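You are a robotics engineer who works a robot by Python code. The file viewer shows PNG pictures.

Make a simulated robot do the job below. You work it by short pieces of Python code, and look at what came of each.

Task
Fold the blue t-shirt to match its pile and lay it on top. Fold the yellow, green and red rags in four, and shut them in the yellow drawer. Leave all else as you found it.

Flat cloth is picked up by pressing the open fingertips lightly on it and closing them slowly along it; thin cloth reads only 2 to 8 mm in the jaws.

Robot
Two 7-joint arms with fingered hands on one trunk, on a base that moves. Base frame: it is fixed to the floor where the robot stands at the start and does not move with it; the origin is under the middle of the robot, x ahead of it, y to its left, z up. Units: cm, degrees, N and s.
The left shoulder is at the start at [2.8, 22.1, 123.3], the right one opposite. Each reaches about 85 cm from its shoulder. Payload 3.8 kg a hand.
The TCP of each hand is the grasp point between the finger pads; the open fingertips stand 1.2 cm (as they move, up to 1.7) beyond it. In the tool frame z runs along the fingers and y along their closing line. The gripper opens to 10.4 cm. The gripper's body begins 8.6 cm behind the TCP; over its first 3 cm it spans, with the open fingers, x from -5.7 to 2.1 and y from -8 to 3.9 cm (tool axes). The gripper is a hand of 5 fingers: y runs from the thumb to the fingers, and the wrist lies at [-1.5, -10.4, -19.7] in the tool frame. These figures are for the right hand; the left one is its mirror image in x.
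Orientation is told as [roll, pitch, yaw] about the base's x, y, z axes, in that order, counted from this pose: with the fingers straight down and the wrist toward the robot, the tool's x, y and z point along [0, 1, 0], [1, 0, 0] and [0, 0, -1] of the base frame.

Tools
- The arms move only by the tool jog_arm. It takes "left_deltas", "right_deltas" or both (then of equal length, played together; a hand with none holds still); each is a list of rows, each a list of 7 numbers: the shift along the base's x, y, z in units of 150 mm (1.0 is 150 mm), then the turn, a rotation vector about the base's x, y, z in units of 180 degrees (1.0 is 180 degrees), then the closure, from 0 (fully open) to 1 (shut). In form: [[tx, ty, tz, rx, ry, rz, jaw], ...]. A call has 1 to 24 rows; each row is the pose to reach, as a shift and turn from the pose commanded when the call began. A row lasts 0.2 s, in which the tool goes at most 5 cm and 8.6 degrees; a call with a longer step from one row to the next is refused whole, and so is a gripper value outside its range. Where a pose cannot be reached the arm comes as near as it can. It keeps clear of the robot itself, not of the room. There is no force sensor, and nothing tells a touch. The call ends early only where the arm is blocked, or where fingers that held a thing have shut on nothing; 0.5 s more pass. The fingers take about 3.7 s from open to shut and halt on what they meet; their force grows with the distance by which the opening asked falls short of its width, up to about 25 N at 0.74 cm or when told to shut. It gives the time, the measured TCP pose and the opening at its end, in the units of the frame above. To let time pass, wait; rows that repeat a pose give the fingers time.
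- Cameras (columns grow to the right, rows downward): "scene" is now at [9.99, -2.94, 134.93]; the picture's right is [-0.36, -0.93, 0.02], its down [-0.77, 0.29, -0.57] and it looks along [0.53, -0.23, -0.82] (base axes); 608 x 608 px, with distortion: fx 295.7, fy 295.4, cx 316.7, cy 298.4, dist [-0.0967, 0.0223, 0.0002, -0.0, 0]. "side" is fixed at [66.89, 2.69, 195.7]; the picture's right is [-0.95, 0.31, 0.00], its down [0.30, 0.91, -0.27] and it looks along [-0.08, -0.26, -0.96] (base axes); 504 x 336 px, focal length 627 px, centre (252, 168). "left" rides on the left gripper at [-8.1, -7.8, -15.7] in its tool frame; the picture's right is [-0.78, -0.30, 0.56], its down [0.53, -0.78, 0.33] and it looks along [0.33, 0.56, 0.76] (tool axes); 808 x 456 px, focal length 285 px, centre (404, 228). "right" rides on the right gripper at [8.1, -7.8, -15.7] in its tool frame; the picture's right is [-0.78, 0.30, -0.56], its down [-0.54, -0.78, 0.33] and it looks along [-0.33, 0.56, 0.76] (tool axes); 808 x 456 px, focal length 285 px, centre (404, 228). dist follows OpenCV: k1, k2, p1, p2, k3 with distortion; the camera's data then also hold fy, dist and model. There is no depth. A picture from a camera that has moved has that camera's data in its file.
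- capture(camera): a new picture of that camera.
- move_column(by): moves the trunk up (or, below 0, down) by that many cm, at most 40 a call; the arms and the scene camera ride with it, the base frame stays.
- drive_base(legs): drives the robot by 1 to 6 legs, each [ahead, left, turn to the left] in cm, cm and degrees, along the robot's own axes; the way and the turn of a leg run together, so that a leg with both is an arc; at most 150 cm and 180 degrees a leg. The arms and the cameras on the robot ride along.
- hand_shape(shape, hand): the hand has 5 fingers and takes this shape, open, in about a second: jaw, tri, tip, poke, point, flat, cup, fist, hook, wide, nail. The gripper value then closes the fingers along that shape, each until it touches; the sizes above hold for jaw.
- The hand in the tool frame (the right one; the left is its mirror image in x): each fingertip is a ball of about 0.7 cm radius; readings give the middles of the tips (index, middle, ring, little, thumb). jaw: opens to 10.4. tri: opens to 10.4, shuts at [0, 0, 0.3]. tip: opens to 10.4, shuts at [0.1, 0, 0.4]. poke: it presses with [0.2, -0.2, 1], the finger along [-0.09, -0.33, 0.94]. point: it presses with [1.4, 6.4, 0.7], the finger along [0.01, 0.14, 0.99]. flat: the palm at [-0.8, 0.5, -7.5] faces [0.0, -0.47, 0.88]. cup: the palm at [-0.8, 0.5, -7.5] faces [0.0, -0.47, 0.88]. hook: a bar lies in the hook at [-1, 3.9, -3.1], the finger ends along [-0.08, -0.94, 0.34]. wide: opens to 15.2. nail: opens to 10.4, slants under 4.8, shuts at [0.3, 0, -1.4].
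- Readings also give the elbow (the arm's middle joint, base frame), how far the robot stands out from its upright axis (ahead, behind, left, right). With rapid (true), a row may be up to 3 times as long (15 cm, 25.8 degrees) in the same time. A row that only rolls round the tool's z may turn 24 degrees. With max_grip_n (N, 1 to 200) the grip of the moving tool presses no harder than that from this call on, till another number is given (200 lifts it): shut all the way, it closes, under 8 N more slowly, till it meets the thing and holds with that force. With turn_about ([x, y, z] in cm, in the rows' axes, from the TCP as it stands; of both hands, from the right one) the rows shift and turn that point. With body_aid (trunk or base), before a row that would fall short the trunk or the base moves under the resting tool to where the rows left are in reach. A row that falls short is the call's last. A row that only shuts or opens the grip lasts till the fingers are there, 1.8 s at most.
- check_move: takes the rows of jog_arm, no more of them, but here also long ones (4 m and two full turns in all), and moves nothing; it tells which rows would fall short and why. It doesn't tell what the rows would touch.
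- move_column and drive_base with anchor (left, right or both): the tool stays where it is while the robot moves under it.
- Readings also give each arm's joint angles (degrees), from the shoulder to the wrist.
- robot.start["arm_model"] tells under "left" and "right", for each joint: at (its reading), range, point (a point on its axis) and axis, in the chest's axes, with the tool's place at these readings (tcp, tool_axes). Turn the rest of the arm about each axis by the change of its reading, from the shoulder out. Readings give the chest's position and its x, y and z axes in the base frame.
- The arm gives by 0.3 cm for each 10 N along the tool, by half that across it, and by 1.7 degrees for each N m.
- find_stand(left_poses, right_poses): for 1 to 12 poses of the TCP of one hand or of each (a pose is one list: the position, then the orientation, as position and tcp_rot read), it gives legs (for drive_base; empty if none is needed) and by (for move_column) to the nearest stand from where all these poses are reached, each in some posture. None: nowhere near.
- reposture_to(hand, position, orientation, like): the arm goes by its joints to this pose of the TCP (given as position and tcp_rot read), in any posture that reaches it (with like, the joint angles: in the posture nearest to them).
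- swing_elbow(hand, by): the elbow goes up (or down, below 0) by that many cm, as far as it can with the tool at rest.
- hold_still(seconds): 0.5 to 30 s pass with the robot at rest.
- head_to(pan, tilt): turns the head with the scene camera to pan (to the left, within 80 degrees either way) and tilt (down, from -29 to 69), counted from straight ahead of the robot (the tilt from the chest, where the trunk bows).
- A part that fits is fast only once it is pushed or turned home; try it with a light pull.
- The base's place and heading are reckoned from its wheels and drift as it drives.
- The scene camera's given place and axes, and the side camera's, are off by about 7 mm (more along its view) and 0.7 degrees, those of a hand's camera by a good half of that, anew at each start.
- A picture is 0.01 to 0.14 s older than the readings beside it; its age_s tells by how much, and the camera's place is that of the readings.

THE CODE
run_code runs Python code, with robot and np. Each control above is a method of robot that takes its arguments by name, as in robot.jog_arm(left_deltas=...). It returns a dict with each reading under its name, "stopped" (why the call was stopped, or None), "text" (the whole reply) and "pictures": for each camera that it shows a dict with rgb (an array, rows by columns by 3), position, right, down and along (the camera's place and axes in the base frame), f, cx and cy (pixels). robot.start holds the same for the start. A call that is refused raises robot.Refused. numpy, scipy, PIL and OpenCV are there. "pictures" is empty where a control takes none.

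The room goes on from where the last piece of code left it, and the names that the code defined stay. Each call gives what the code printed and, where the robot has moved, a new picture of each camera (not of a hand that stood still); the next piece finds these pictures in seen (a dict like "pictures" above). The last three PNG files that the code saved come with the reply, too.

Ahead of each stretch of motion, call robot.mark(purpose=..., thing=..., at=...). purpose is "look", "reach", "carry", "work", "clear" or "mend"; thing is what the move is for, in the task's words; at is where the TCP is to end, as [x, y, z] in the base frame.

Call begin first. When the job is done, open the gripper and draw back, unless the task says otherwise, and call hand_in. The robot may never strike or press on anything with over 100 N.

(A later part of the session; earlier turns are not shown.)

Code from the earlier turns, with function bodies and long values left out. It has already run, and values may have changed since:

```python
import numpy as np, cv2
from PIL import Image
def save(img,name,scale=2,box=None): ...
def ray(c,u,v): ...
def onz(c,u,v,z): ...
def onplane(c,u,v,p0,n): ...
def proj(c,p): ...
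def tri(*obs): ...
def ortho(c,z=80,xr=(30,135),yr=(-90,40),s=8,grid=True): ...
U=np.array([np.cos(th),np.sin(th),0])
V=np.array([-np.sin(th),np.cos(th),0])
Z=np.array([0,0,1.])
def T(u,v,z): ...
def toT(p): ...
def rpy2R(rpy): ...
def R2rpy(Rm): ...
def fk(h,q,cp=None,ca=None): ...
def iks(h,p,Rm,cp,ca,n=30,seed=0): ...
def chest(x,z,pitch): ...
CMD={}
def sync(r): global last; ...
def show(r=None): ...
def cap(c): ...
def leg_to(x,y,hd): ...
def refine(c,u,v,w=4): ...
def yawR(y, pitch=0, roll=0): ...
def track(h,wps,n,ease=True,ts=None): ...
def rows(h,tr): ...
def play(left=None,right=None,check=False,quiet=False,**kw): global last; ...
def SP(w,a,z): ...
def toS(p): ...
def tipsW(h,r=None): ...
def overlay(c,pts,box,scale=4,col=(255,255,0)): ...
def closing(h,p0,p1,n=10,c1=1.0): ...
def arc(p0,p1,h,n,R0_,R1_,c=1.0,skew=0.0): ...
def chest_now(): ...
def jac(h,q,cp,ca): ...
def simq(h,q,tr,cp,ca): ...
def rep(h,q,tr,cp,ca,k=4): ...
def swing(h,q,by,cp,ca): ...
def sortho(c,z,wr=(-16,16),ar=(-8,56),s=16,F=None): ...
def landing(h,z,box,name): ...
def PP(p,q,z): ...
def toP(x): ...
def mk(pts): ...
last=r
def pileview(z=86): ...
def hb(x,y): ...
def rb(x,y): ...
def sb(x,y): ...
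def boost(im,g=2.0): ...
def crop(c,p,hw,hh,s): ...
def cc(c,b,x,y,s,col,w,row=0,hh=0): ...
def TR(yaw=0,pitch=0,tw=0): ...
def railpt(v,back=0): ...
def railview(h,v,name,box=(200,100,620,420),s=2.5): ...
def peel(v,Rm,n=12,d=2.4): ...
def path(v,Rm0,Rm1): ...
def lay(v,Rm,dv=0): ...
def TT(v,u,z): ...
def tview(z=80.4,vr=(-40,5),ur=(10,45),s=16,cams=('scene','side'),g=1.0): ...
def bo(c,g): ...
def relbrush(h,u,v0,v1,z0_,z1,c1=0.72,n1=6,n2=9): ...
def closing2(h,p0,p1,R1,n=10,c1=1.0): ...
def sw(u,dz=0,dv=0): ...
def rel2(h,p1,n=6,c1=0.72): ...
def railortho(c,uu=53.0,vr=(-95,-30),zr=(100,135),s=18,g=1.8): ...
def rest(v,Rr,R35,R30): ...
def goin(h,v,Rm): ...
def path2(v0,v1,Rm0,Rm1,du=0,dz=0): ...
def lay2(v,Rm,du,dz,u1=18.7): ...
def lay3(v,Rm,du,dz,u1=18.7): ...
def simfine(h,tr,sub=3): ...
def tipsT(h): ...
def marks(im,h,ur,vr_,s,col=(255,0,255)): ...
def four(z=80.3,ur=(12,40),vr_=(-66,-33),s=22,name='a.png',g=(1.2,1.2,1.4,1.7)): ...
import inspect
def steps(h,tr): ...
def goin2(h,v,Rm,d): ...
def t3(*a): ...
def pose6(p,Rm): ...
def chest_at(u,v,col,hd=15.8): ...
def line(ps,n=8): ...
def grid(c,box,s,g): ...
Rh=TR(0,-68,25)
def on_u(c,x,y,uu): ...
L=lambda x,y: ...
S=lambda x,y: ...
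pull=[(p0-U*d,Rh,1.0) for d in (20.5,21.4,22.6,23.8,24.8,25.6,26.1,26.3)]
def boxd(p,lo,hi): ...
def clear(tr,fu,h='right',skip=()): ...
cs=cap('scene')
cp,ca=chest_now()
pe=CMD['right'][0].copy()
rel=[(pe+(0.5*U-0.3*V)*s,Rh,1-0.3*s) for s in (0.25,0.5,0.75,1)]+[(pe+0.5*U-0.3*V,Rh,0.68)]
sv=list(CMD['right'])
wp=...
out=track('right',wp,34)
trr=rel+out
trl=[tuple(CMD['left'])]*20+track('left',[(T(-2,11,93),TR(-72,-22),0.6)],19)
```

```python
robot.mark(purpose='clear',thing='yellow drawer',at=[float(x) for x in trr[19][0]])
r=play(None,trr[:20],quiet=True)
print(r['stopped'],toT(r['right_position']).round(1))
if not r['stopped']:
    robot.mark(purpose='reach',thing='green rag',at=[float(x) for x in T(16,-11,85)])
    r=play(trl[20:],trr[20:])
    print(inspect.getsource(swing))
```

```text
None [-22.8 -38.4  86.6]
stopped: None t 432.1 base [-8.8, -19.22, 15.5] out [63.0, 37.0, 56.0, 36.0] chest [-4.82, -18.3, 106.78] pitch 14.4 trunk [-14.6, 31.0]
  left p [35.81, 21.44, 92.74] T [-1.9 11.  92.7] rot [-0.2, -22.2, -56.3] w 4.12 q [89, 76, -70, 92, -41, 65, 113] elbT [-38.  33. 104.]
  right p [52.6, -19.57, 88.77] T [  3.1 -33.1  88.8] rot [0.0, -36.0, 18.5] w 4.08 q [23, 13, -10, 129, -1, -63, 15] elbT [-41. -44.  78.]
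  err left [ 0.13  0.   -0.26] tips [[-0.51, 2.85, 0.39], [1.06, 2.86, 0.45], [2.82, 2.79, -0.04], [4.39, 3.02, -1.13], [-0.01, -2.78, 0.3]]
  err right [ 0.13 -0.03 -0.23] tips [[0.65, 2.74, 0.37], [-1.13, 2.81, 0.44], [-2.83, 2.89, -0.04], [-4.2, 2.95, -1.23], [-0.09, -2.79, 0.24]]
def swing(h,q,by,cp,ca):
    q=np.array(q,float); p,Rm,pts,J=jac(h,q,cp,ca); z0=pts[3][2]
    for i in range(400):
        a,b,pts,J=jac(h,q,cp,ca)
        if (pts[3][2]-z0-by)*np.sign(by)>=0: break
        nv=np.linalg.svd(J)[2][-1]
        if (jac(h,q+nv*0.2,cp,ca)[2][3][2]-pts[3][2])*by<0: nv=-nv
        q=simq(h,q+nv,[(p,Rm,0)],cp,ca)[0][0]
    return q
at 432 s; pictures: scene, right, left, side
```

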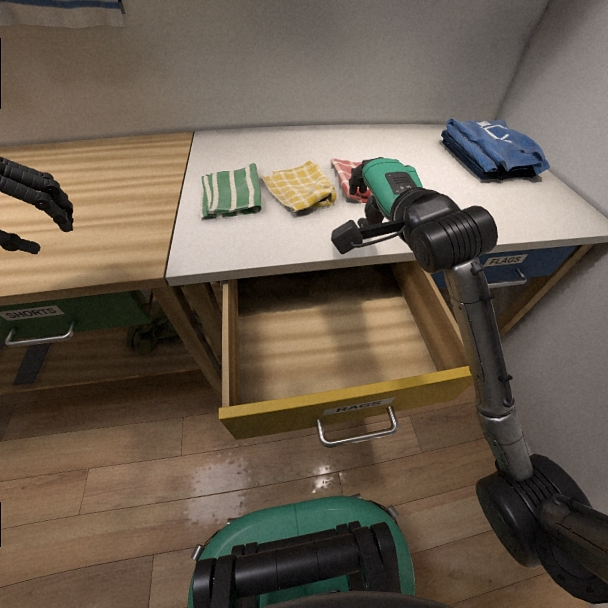

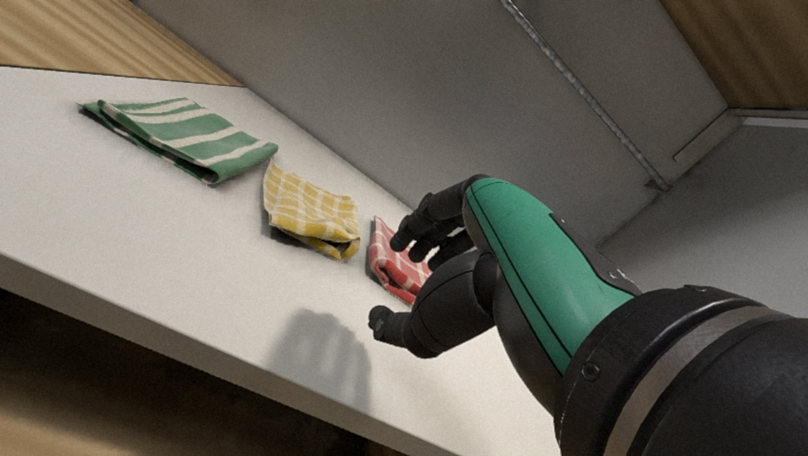

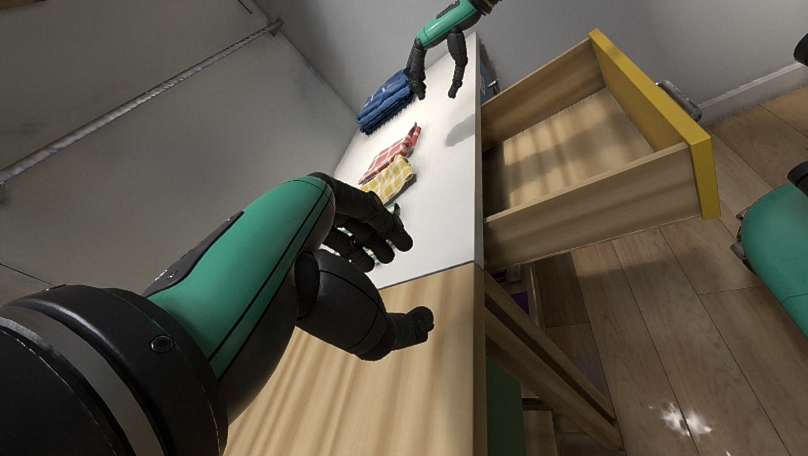

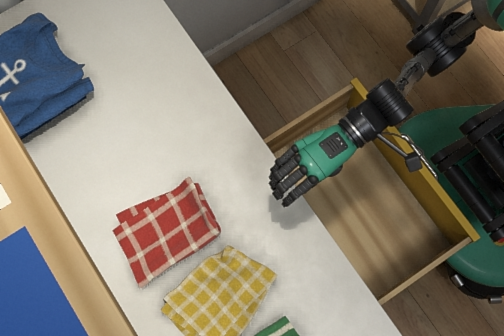

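```python
cp,ca=chest_now()
def cyc(v,yaw,u=16.5): return [(T(u,v,85),TR(yaw,-4)),(T(u,v,81),TR(yaw,-4)),(T(u-3,v-1,97),TR(yaw+10,-4)),(T(-5,-30,97),TR(55,5)),(T(-11.5,-38.5,84),TR(88,20)),(T(-11.5,-22.5,68.7),TR(88,30)),(T(-11.5,-22,86),TR(80,15)),(T(4,-30,90),TR(35,-5))]
for by in (20,28):
    q=swing('right',last['right_joint angles'],by,cp,ca); print(by,q.round())
    tr=line([(CMD['right'][0],CMD['right'][1])]+cyc(-11,2)+cyc(-41.5,-5,18)+cyc(-27,18,17),10)
    o=simq('right',q,tr,cp,ca)
    for i in range(9,len(o),10): print('  ',toT(tr[i][0]).round(0),o[i][0].round().astype(int).tolist(),'elb',toT(o[i][1]).round(0),'wr',toT(o[i][2]).round(0),round(o[i][3],1))
```

```text
20 [ 70.  64. -67. 129.   4. -62.  77.]
   [ 16. -11.  85.] [92, -1, -69, 51, 36, -70, 49] elb [-19. -35. 100.] wr [  5. -13. 104.] 0.0
   [ 16. -11.  81.] [88, -1, -70, 50, 35, -66, 50] elb [-20. -35.  99.] wr [  5. -13. 100.] 0.0
   [ 14. -12.  97.] [99, 6, -62, 63, 46, -79, 38] elb [-19. -39. 105.] wr [  2. -16. 116.] 0.0
   [ -5. -30.  97.] [83, 48, -44, 109, 86, -90, -1] elb [-28. -59. 100.] wr [ -9. -38. 118.] 0.0
   [-12. -39.  84.] [69, 62, -49, 116, 90, -92, -39] elb [-34. -63.  98.] wr [-10. -42. 106.] 0.0
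   [-12. -22.  69.] [66, 30, -71, 101, 61, -88, -23] elb [-26. -50.  90.] wr [-10. -22.  91.] 0.0
   [-11. -22.  86.] [73, 36, -53, 114, 78, -94, -12] elb [-26. -53.  94.] wr [-11. -27. 108.] 0.0
   [  4. -30.  90.] [70, 44, -41, 104, 63, -75, 9] elb [-28. -57.  95.] wr [ -5. -38. 109.] 0.0
   [ 18. -42.  85.] [77, 33, -46, 70, 38, -70, 29] elb [-24. -52.  96.] wr [  6. -42. 104.] 0.0
   [ 18. -42.  81.] [74, 33, -47, 69, 37, -66, 30] elb [-25. -52.  95.] wr [  6. -42. 100.] 0.0
   [ 15. -43.  97.] [86, 37, -41, 75, 50, -82, 17] elb [-24. -54. 100.] wr [  3. -45. 116.] 0.0
   [ -5. -30.  97.] [77, 43, -36, 109, 81, -96, -2] elb [-27. -57.  98.] wr [ -9. -38. 118.] 0.0
   [-12. -39.  84.] [61, 57, -39, 116, 86, -97, -39] elb [-34. -62.  96.] wr [-10. -42. 106.] 0.0
   [-12. -22.  69.] [60, 28, -64, 101, 56, -92, -26] elb [-28. -49.  88.] wr [-10. -22.  91.] 0.0
   [-11. -22.  86.] [67, 31, -45, 114, 73, -100, -14] elb [-26. -52.  92.] wr [-11. -27. 108.] 0.0
   [  4. -30.  90.] [64, 38, -32, 104, 58, -81, 5] elb [-28. -55.  92.] wr [ -5. -38. 109.] 0.0
   [ 17. -27.  85.] [76, 19, -41, 69, 40, -70, 12] elb [-22. -46.  94.] wr [  6. -32. 104.] 0.0
   [ 17. -27.  81.] [72, 19, -42, 68, 39, -66, 12] elb [-23. -46.  93.] wr [  6. -32. 100.] 0.0
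   [ 14. -28.  97.] [85, 21, -37, 73, 51, -84, 3] elb [-21. -47.  99.] wr [  4. -35. 116.] 0.0
   [ -5. -30.  97.] [72, 37, -28, 109, 75, -103, -3] elb [-26. -55.  95.] wr [ -9. -38. 118.] 0.0
   [-12. -39.  84.] [54, 51, -29, 116, 81, -104, -40] elb [-34. -60.  92.] wr [-10. -42. 106.] 0.0
   [-12. -22.  69.] [55, 25, -57, 101, 51, -96, -29] elb [-29. -48.  86.] wr [-10. -22.  91.] 0.0
   [-11. -22.  86.] [61, 26, -39, 114, 67, -106, -16] elb [-27. -49.  89.] wr [-11. -27. 108.] 0.0
   [  4. -30.  90.] [59, 30, -24, 104, 51, -87, 1] elb [-28. -52.  89.] wr [ -5. -38. 109.] 0.0
28 [ 108.   64. -108.  129.    5.  -61.   95.]
   [ 16. -11.  85.] [106, 1, -97, 51, 62, -60, 58] elb [-19. -36. 106.] wr [  5. -13. 104.] 0.0
   [ 16. -11.  81.] [103, 0, -99, 50, 60, -57, 60] elb [-19. -36. 104.] wr [  5. -13. 100.] 0.0
   [ 14. -12.  97.] [116, 10, -90, 63, 71, -66, 46] elb [-19. -40. 112.] wr [  2. -16. 116.] 0.0
   [ -5. -30.  97.] [113, 58, -80, 109, 101, -72, -2] elb [-30. -61. 109.] wr [ -9. -38. 118.] 0.0
   [-12. -39.  84.] [102, 68, -87, 116, 101, -78, -41] elb [-34. -64. 105.] wr [-10. -42. 106.] 0.0
   [-12. -22.  69.] [92, 31, -100, 101, 78, -70, -16] elb [-22. -51.  99.] wr [-10. -22.  91.] 0.0
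   [-11. -22.  86.] [102, 45, -84, 114, 94, -73, -11] elb [-25. -57. 105.] wr [-11. -27. 108.] 0.0
   [  4. -30.  90.] [101, 55, -81, 104, 79, -56, 16] elb [-29. -61. 105.] wr [ -5. -38. 109.] 0.0
   [ 18. -42.  85.] [100, 41, -85, 70, 60, -57, 42] elb [-24. -55. 104.] wr [  6. -42. 104.] 0.0
   [ 18. -42.  81.] [96, 40, -87, 69, 58, -53, 44] elb [-24. -55. 103.] wr [  6. -42. 100.] 0.0
   [ 15. -43.  97.] [109, 47, -80, 75, 73, -66, 25] elb [-26. -58. 108.] wr [  3. -45. 116.] 0.0
   [ -5. -30.  97.] [107, 57, -74, 109, 99, -75, -2] elb [-30. -61. 108.] wr [ -9. -38. 118.] 0.0
   [-12. -39.  84.] [97, 67, -81, 116, 99, -80, -40] elb [-34. -64. 104.] wr [-10. -42. 106.] 0.0
   [-12. -22.  69.] [87, 32, -95, 101, 75, -73, -17] elb [-23. -51.  98.] wr [-10. -22.  91.] 0.0
   [-11. -22.  86.] [97, 44, -79, 114, 92, -76, -11] elb [-25. -57. 103.] wr [-11. -27. 108.] 0.0
   [  4. -30.  90.] [95, 54, -74, 104, 76, -59, 16] elb [-29. -60. 104.] wr [ -5. -38. 109.] 0.0
   [ 17. -27.  85.] [96, 29, -79, 69, 64, -56, 25] elb [-21. -50. 102.] wr [  6. -32. 104.] 0.0
   [ 17. -27.  81.] [92, 29, -80, 68, 62, -52, 26] elb [-21. -50. 101.] wr [  6. -32. 100.] 0.0
   [ 14. -28.  97.] [104, 34, -73, 73, 77, -66, 11] elb [-22. -52. 107.] wr [  4. -35. 116.] 0.0
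   [ -5. -30.  97.] [102, 56, -67, 109, 96, -78, -1] elb [-29. -61. 106.] wr [ -9. -38. 118.] 0.0
   [-12. -39.  84.] [90, 67, -74, 116, 97, -82, -40] elb [-34. -64. 103.] wr [-10. -42. 106.] 0.0
   [-12. -22.  69.] [82, 32, -89, 101, 72, -76, -18] elb [-24. -51.  96.] wr [-10. -22.  91.] 0.0
   [-11. -22.  86.] [91, 43, -73, 114, 89, -80, -11] elb [-25. -56. 101.] wr [-11. -27. 108.] 0.0
   [  4. -30.  90.] [89, 53, -67, 104, 74, -62, 15] elb [-29. -60. 102.] wr [ -5. -38. 109.] 0.0
at 432 s; pictures: none, as the robot has not moved
```

```python
r=robot.swing_elbow(hand='right',by=27); sync(r); show(r)
CMD['left']=[T(-2,11,93),TR(-72,-22),0.6]
Rg=TR(3,-4)
tr=track('right',[(T(11,-20,87.5),TR(3,-16),0.6),(T(16.2,-10.8,83.8),Rg,0.6)],13)
print(steps('right',tr))
r=play(None,tr)
def rview(z,ur,vr_,s=30,name='a.png',cams=('scene','right'),g=(1.2,1.6)):
    ims=[]
    for n,gg in zip(cams,g):
        c=bo(cap(n),gg)
        if n=='right': c=dict(c); c['cx']=c['cx']-4.7; c['cy']=c['cy']-3.0
        im=sortho(c,z,ur,vr_,s,T); marks(im,'right',ur,vr_,s,(0,200,255)); ims.append(im)
    Image.fromarray(np.hstack(ims)).save(name)
rview(80.2,(8,36),(-22,0))
save(bo(cap('right'),1.6)['rgb'],'b.png',3,(220,140,580,420))
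```

```text
stopped: None t 434.8 base [-8.8, -19.22, 15.5] out [63.0, 37.0, 56.0, 54.0] chest [-4.77, -18.27, 106.73] pitch 14.4 trunk [-14.6, 31.0]
  left p [35.85, 21.44, 92.71] T [-1.8 11.  92.7] rot [-0.2, -22.2, -56.3] w 4.12 q [89, 76, -70, 92, -41, 65, 114] elbT [-38.  33. 104.]
  right p [52.64, -19.57, 88.73] T [  3.2 -33.1  88.7] rot [0.1, -35.9, 18.6] w 4.08 q [101, 65, -100, 129, 5, -61, 91] elbT [-33. -64. 104.]
(np.float64(2.5), np.float64(3.31))
stopped: None t 438.0 base [-8.8, -19.22, 15.5] out [78.0, 37.0, 56.0, 36.0] chest [-4.78, -18.29, 106.7] pitch 14.4 trunk [-14.6, 31.0]
  left p [35.83, 21.43, 92.75] T [-1.9 10.9 92.8] rot [-0.2, -22.2, -56.3] w 4.12 q [89, 76, -70, 92, -41, 65, 114] elbT [-38.  33. 104.]
  right p [59.05, 5.44, 83.82] T [ 16.1 -10.8  83.8] rot [0.1, -4.0, 18.9] w 4.08 q [103, 2, -93, 53, 56, -61, 58] elbT [-19. -36. 105.]
  err right [-0.08  0.02  0.02] tips [[0.65, 2.74, 0.37], [-1.13, 2.81, 0.44], [-2.83, 2.89, -0.04], [-4.2, 2.95, -1.23], [-0.09, -2.79, 0.24]]
at 438 s; pictures: scene, right, side, a.png, b.png
```

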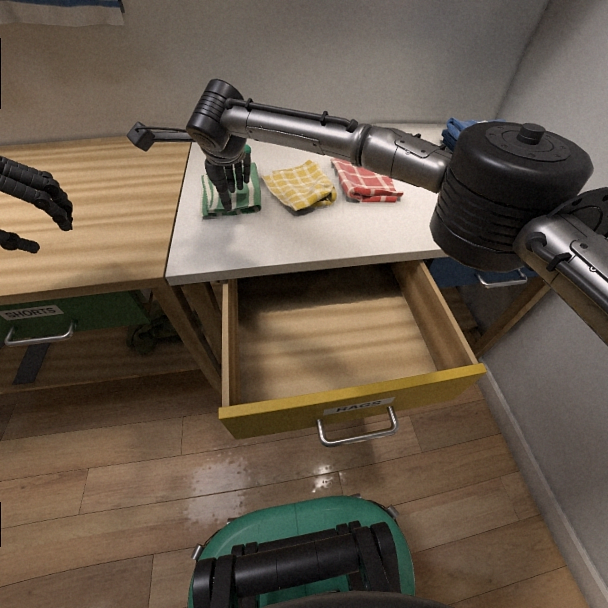

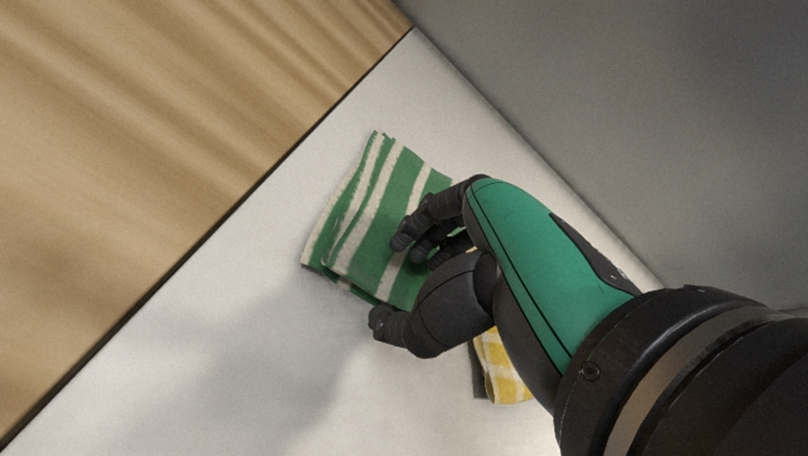

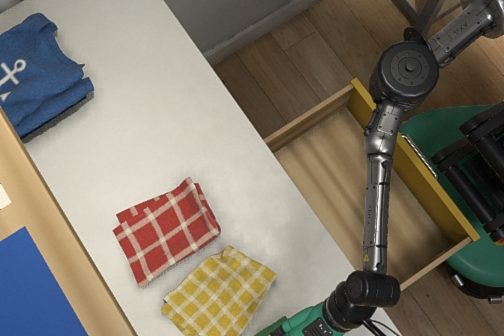

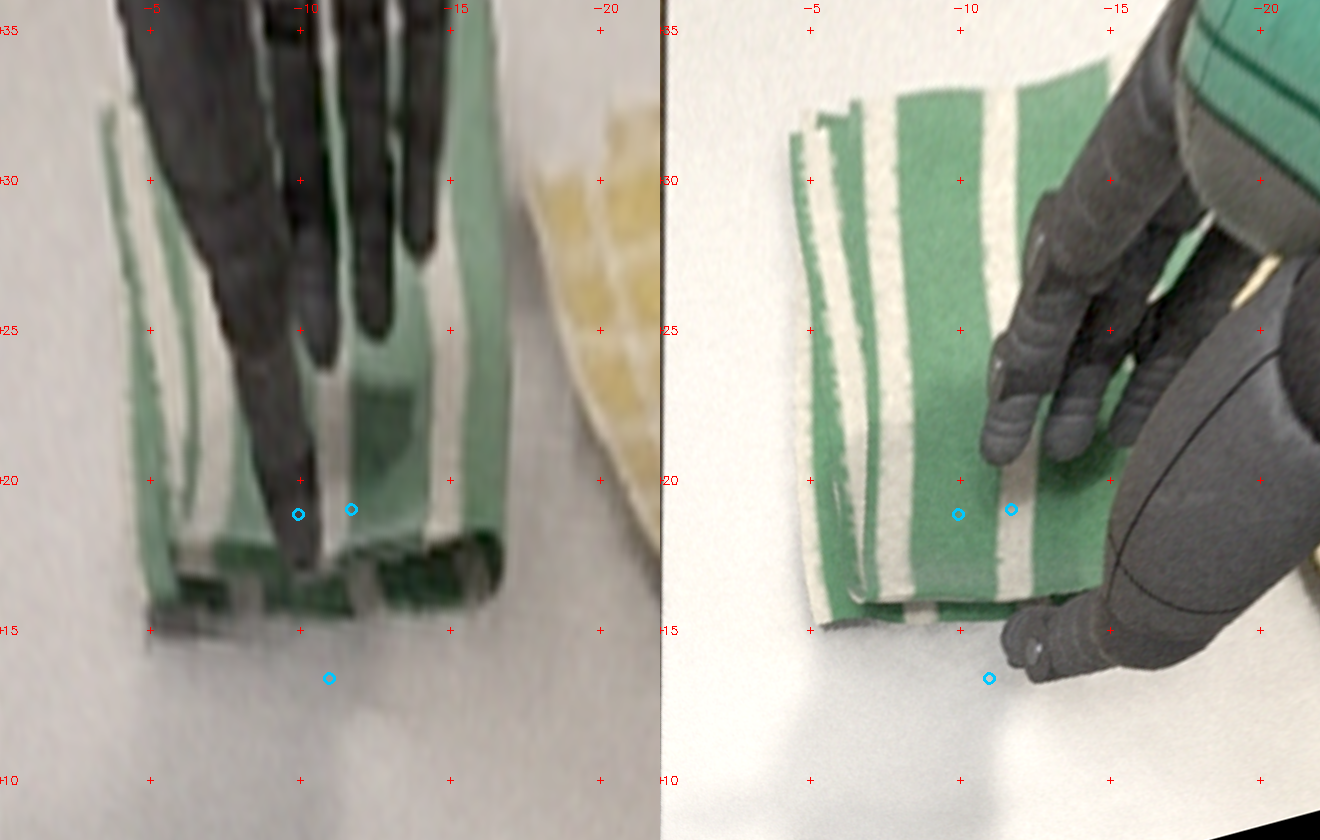

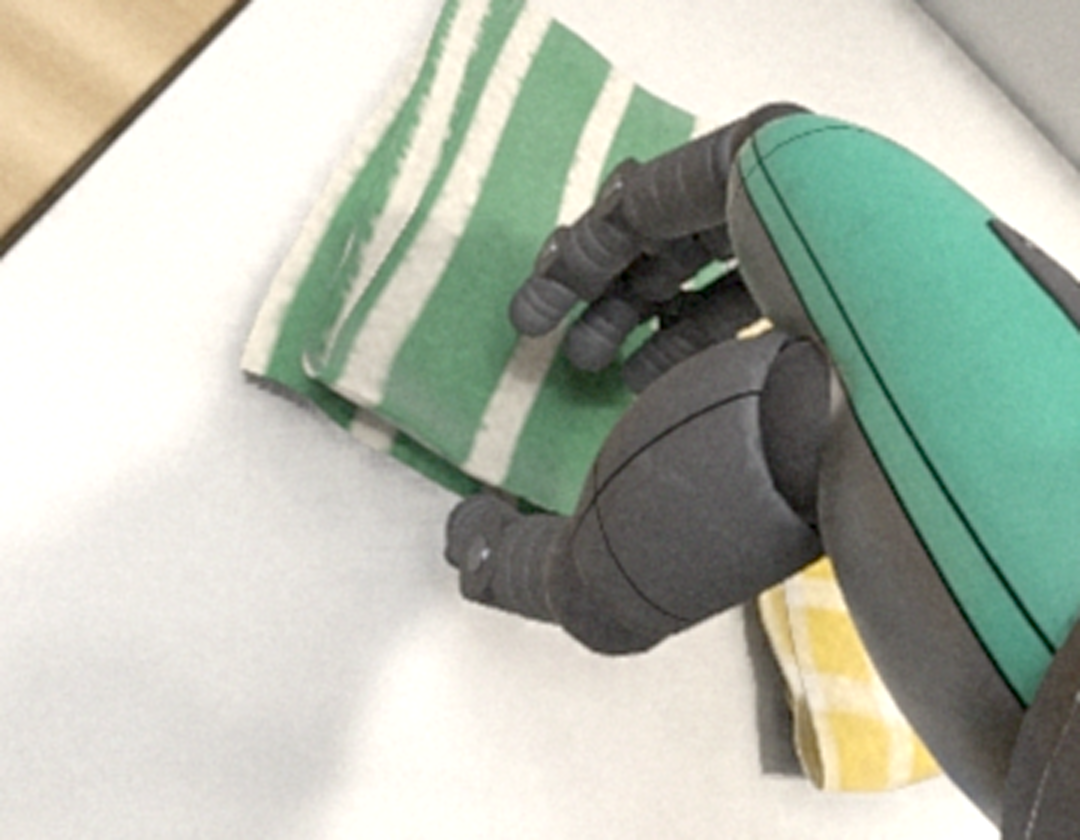

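```python
pG=T(16.75,-10.9,80.82)
robot.mark(purpose='reach',thing='green rag',at=[float(x) for x in pG])
r=play(None,track('right',[(T(16.55,-10.9,82.2),Rg,0.6),(pG,Rg,0.6)],7,ts=[3,7]),max_grip_n=14)
print(tipsT('right'))
save(bo(cap('right'),1.6)['rgb'],'b.png',3.5,(240,140,560,400))
save(bo(cap('scene'),1.3)['rgb'],'c.png',9,(185,150,285,235))
```

```text
stopped: None t 439.8 base [-8.8, -19.22, 15.5] out [79.0, 37.0, 56.0, 36.0] chest [-4.87, -18.32, 106.73] pitch 14.4 trunk [-14.6, 31.0]
  left p [35.76, 21.41, 92.77] T [-1.9 10.9 92.8] rot [-0.1, -22.2, -56.3] w 4.12 q [89, 76, -70, 92, -41, 65, 114] elbT [-38.  33. 104.]
  right p [59.6, 5.44, 81.19] T [ 16.7 -10.9  81.2] rot [0.1, -4.0, 18.9] w 4.04 q [100, 0, -93, 49, 55, -58, 57] elbT [-19. -36. 103.]
  err right [-0.09 -0.03  0.37] tips [[0.65, 2.74, 0.37], [-1.13, 2.81, 0.44], [-2.83, 2.89, -0.04], [-4.2, 2.95, -1.23], [-0.09, -2.79, 0.24]]
[[19.38, -10.11, 81.01], [19.55, -11.88, 80.95], [19.69, -13.58, 81.43], [19.74, -14.95, 82.62], [13.9, -11.15, 80.76]]
at 440 s; pictures: scene, right, side, b.png, c.png
```

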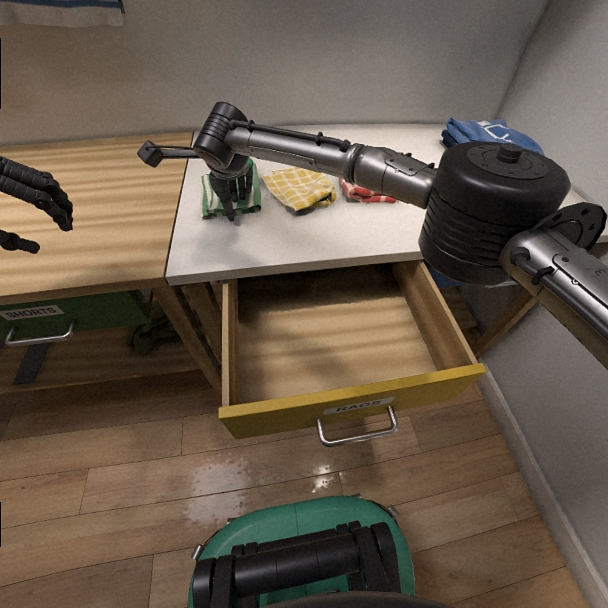

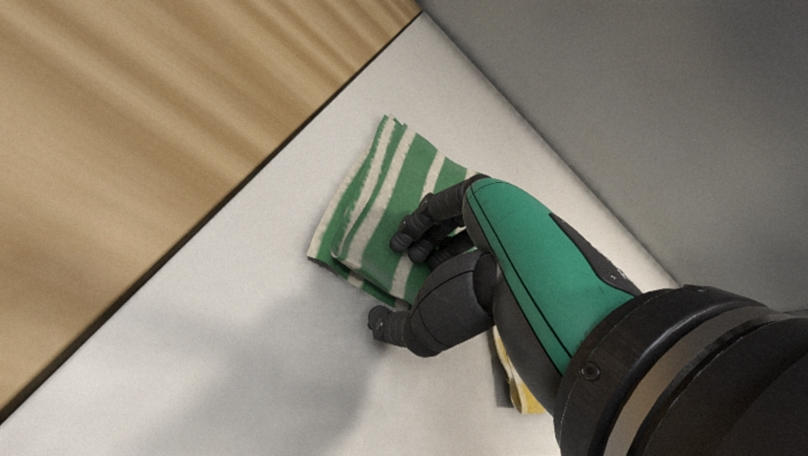

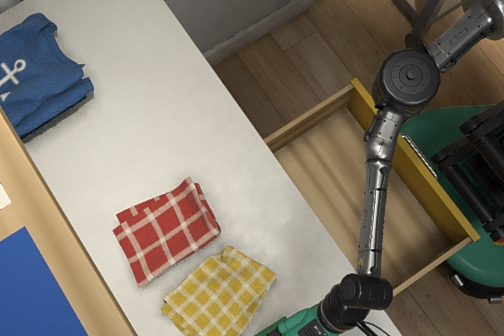

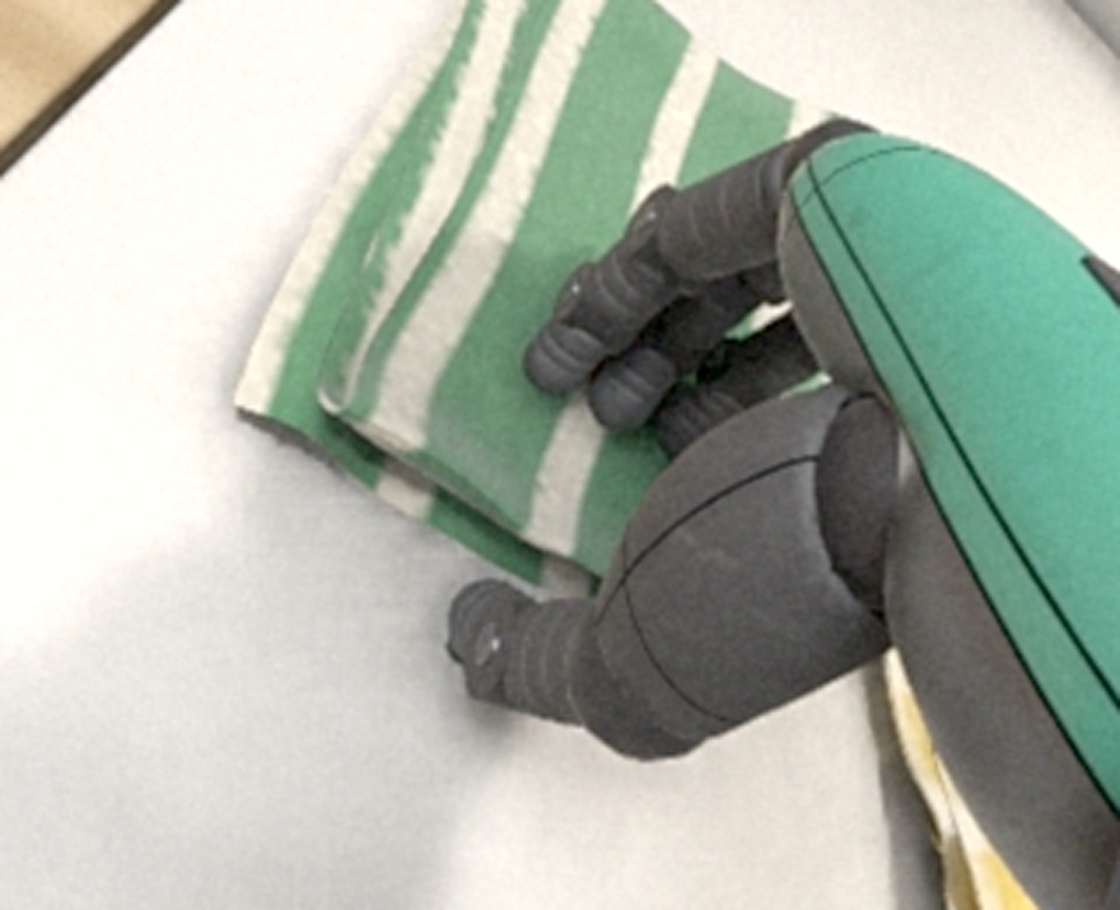

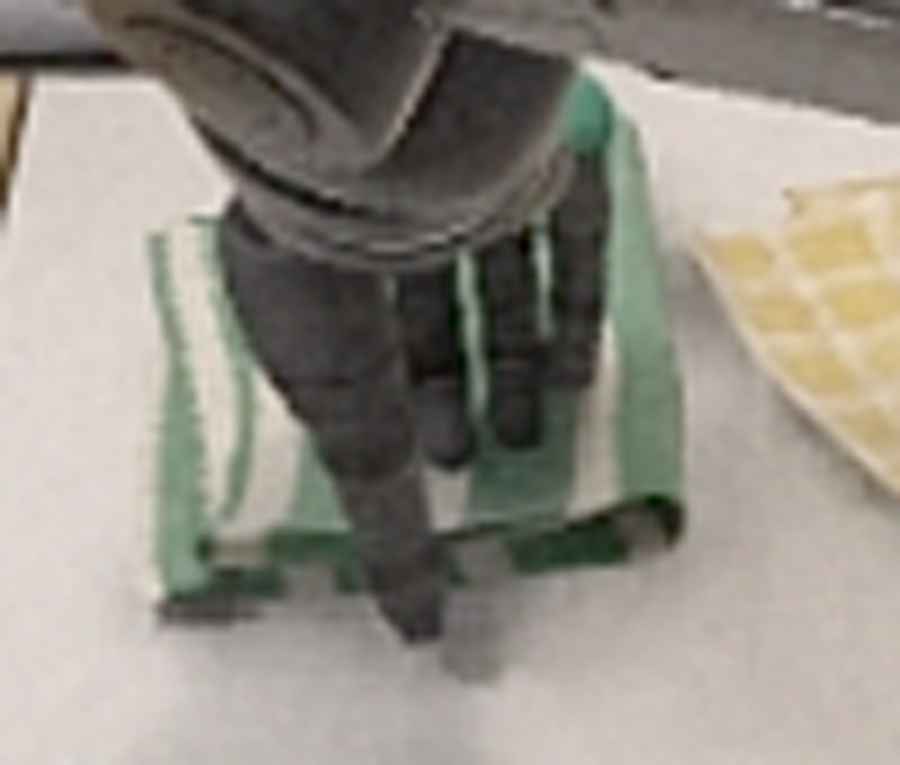

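```python
robot.mark(purpose='reach',thing='green rag',at=[float(x) for x in T(18.4,-10.8,80.72)])
r=play(None,closing2('right',pG,T(18.4,-10.8,80.72),TR(3,-9),13),max_grip_n=16)
print(tipsT('right'))
save(bo(cap('right'),1.6)['rgb'],'b.png',3.5,(240,140,560,400))
save(bo(cap('scene'),1.3)['rgb'],'c.png',9,(185,150,285,235))
```

```text
stopped: None t 443.2 base [-8.8, -19.22, 15.6] out [79.0, 37.0, 56.0, 36.0] chest [-4.86, -18.31, 106.82] pitch 14.3 trunk [-14.6, 31.0]
  left p [35.78, 21.43, 92.78] T [-1.9 11.  92.8] rot [-0.1, -22.2, -56.3] w 4.12 q [89, 76, -70, 92, -41, 65, 113] elbT [-38.  33. 104.]
  right p [61.12, 6.07, 81.03] T [ 18.3 -10.7  81. ] rot [0.2, -9.2, 19.1] w 0.54 q [100, 0, -96, 48, 51, -53, 61] elbT [-19. -35. 103.]
  err right [-0.13  0.05  0.31] tips [[0.51, 0.88, 0.46], [-1.08, 0.8, 0.24], [-2.68, 0.58, 0.11], [-4.35, 0.73, -1.17], [0.26, -0.53, 0.13]]
[[19.2, -10.15, 80.72], [19.18, -11.75, 80.92], [19.04, -13.36, 81.0], [19.08, -15.03, 82.29], [17.78, -10.48, 80.82]]
at 443 s; pictures: scene, right, side, b.png, c.png
```

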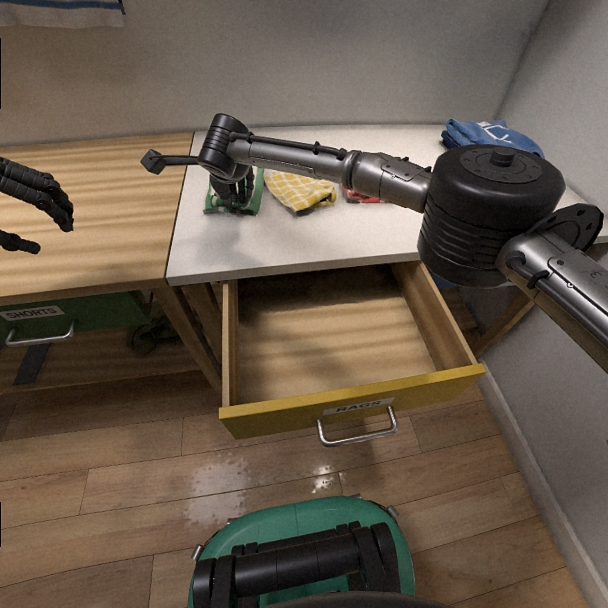

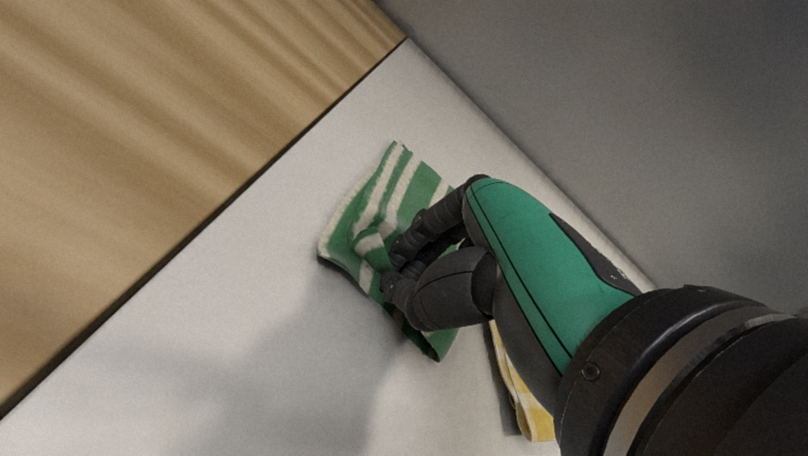

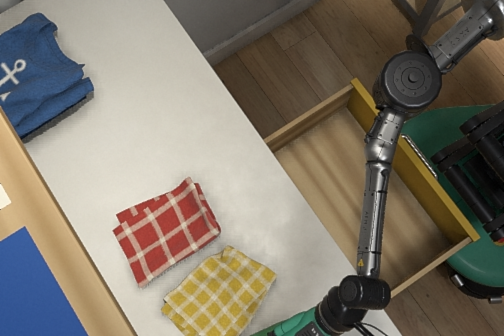

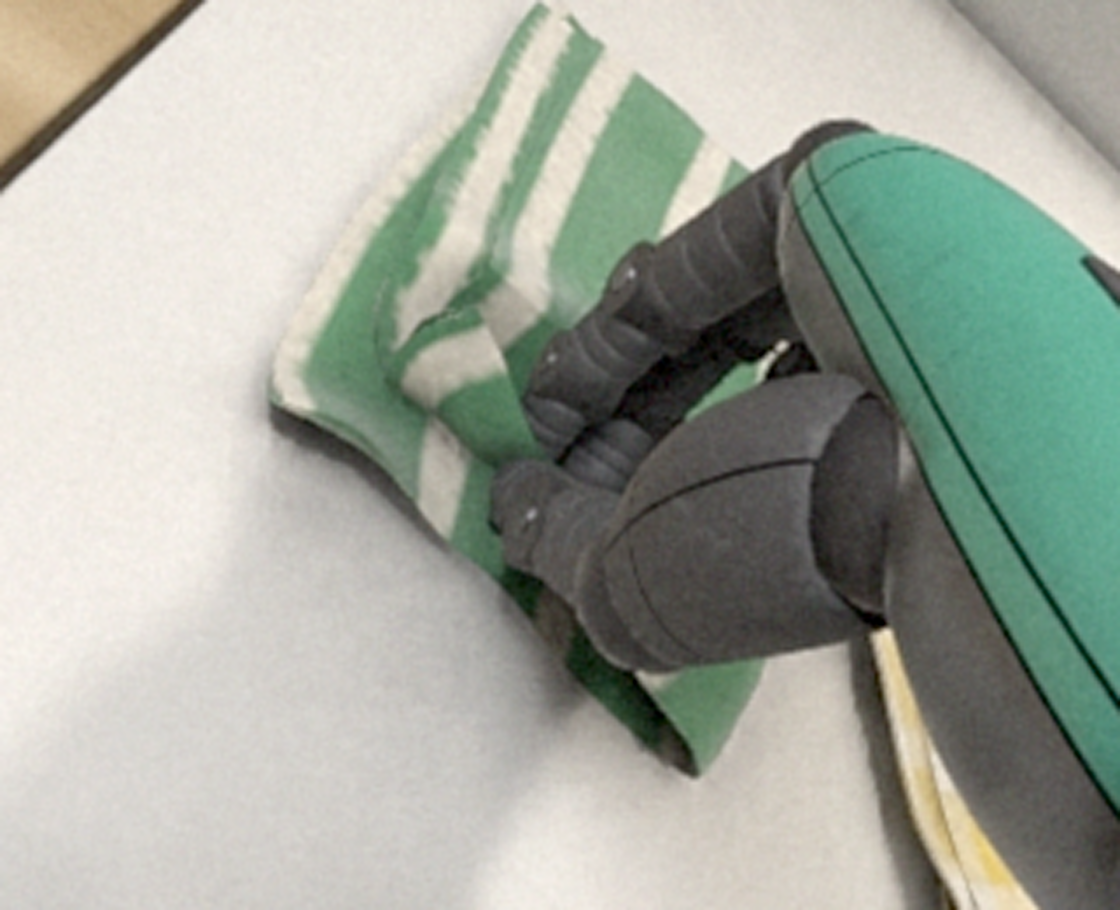

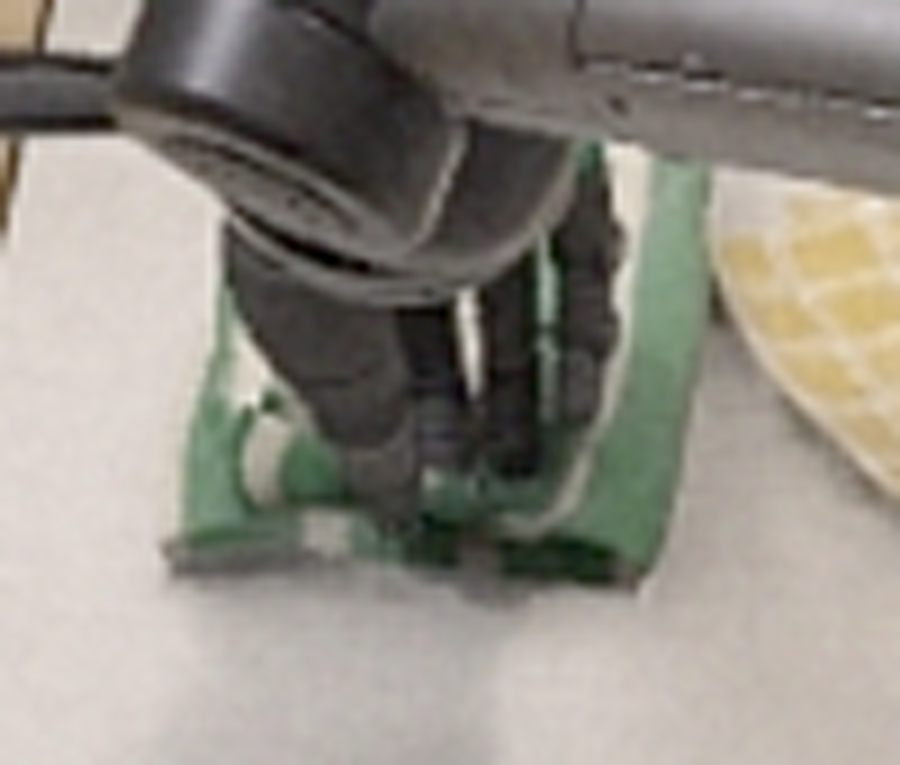

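```python
robot.mark(purpose='mend',thing='green rag',at=[float(x) for x in T(-2.6,-14,81.5)])
r=play(None,track('right',[(T(18.2,-10.8,81.5),TR(3,-9),1.0),(T(10,-10.8,81.6),TR(3,-12),1.0)],11,ts=[3,11]))
save(bo(cap('right'),1.6)['rgb'],'b.png',3.5,(240,110,560,400))
save(bo(cap('scene'),1.3)['rgb'],'c.png',8,(170,150,300,260))
```

```text
stopped: None t 446.4 base [-8.8, -19.22, 15.6] out [70.0, 37.0, 56.0, 36.0] chest [-4.82, -18.29, 106.77] pitch 14.4 trunk [-14.6, 31.0]
  left p [35.83, 21.44, 92.74] T [-1.9 11.  92.7] rot [-0.2, -22.2, -56.3] w 4.12 q [89, 76, -70, 92, -41, 65, 113] elbT [-38.  33. 104.]
  right p [53.12, 3.73, 81.59] T [ 10.  -10.8  81.6] rot [0.0, -12.1, 19.0] w 0.18 q [102, 13, -99, 82, 40, -65, 81] elbT [-19. -42. 104.]
  err right [-0.04 -0.   -0.01] tips [[0.6, 1.01, 0.41], [-1.07, 0.6, 0.17], [-2.66, 0.29, -0.03], [-4.22, 0.57, -1.16], [0.2, -0.35, 0.12]]
at 446 s; pictures: scene, right, side, b.png, c.png
```

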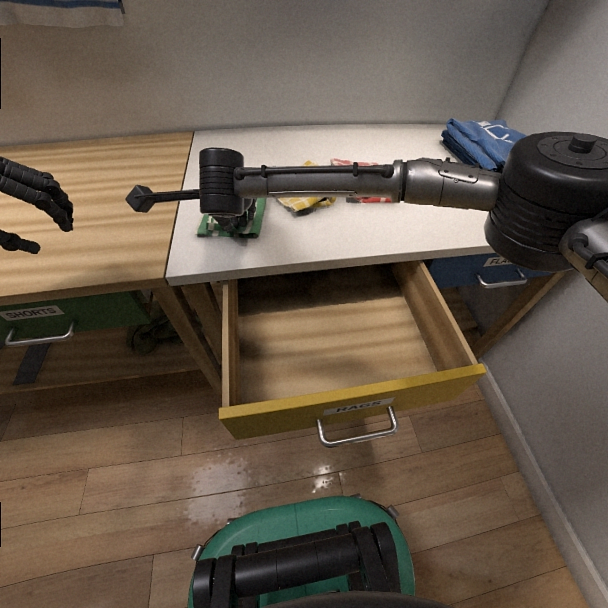

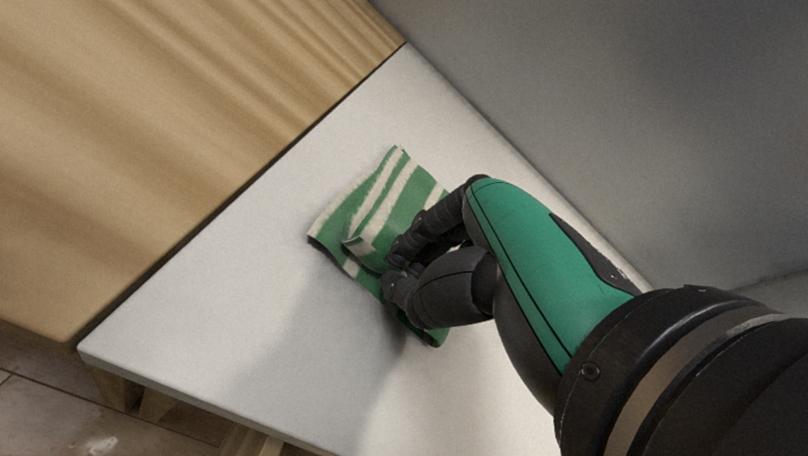

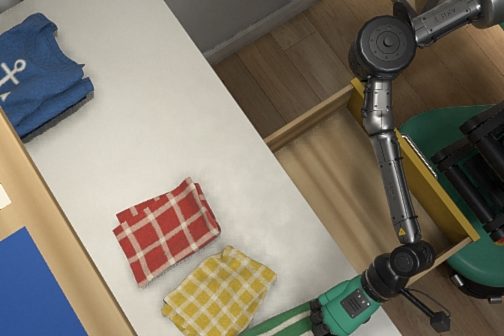

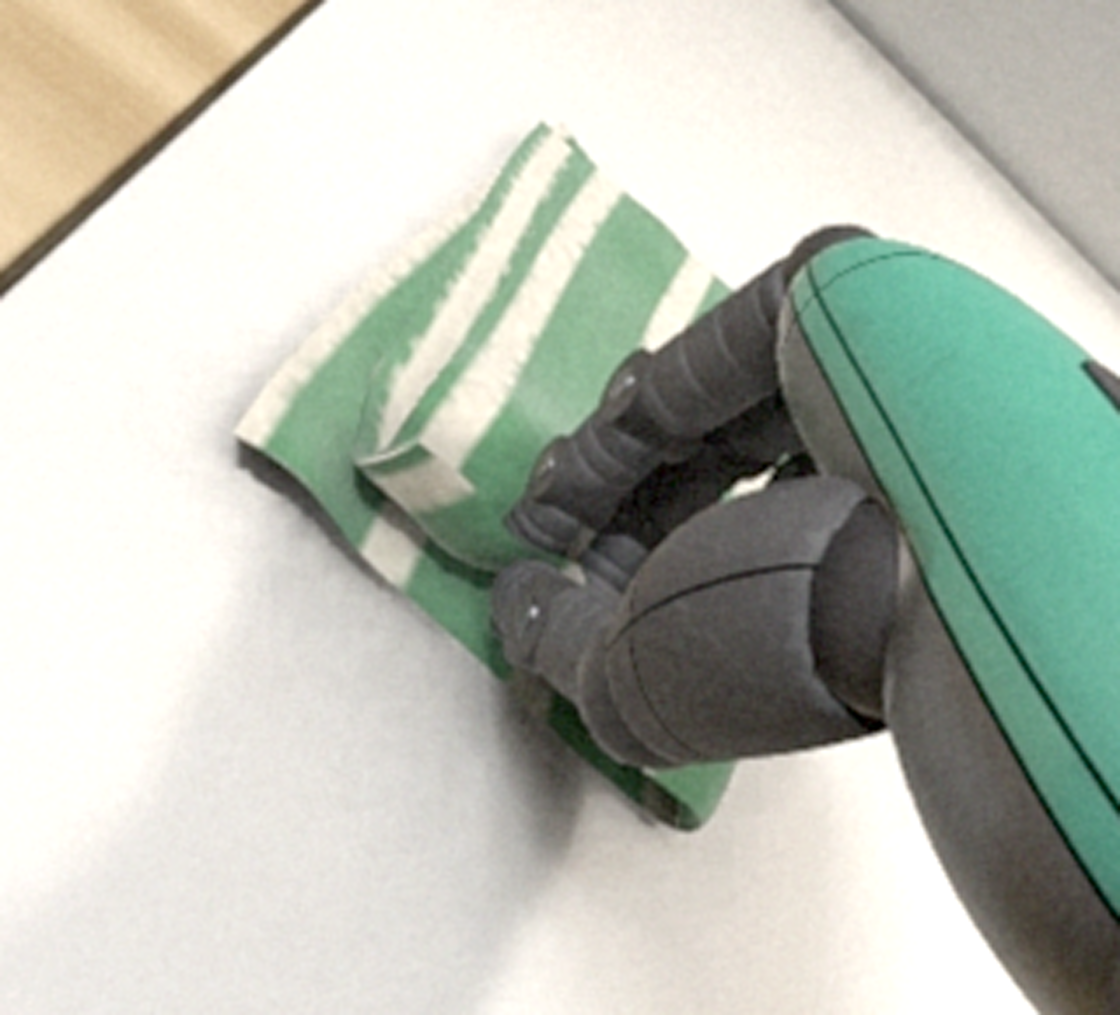

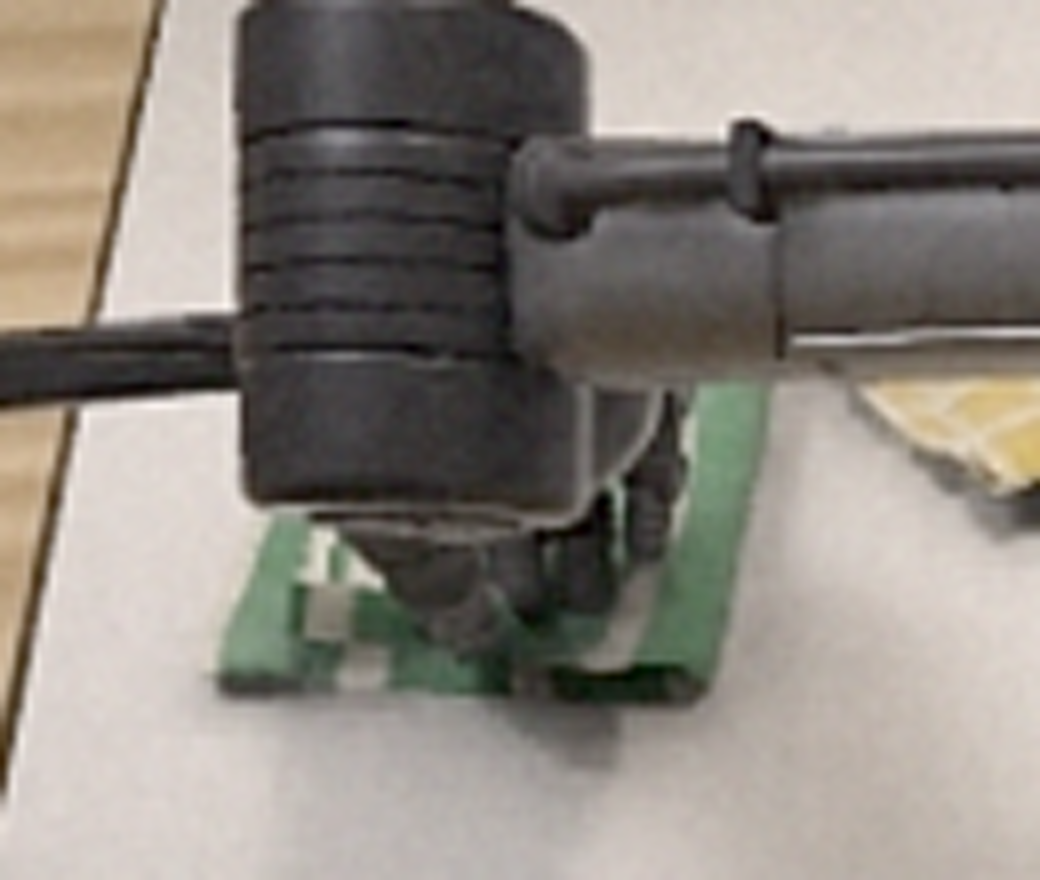

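```python
r=play(None,track('right',[(T(4,-11.3,81.6),TR(3,-16),1.0),(T(-2.4,-14,81.5),TR(3,-24),1.0)],13))
rview(80.2,(-10,20),(-26,-2))
save(bo(cap('right'),1.6)['rgb'],'b.png',3.5,(240,110,560,400))
save(bo(cap('left'),1.5)['rgb'],'c.png',6,(380,100,560,270))
```

```text
stopped: None t 449.4 base [-8.8, -19.22, 15.6] out [60.0, 37.0, 56.0, 38.0] chest [-4.75, -18.29, 106.65] pitch 14.5 trunk [-14.6, 31.0]
  left p [35.83, 21.43, 92.75] T [-1.9 10.9 92.8] rot [-0.2, -22.2, -56.3] w 4.12 q [89, 76, -70, 92, -41, 66, 114] elbT [-38.  33. 104.]
  right p [42.09, -2.79, 81.54] T [ -2.4 -14.1  81.5] rot [-0.1, -23.8, 19.0] w 0.18 q [103, 25, -107, 118, 19, -84, 103] elbT [-20. -48. 104.]
  err right [-0.01 -0.07  0.04] tips [[0.6, 1.01, 0.41], [-1.11, 0.5, 0.23], [-2.66, 0.29, -0.03], [-4.22, 0.57, -1.16], [0.2, -0.39, 0.15]]
at 450 s; pictures: scene, right, side, a.png, b.png, c.png
```

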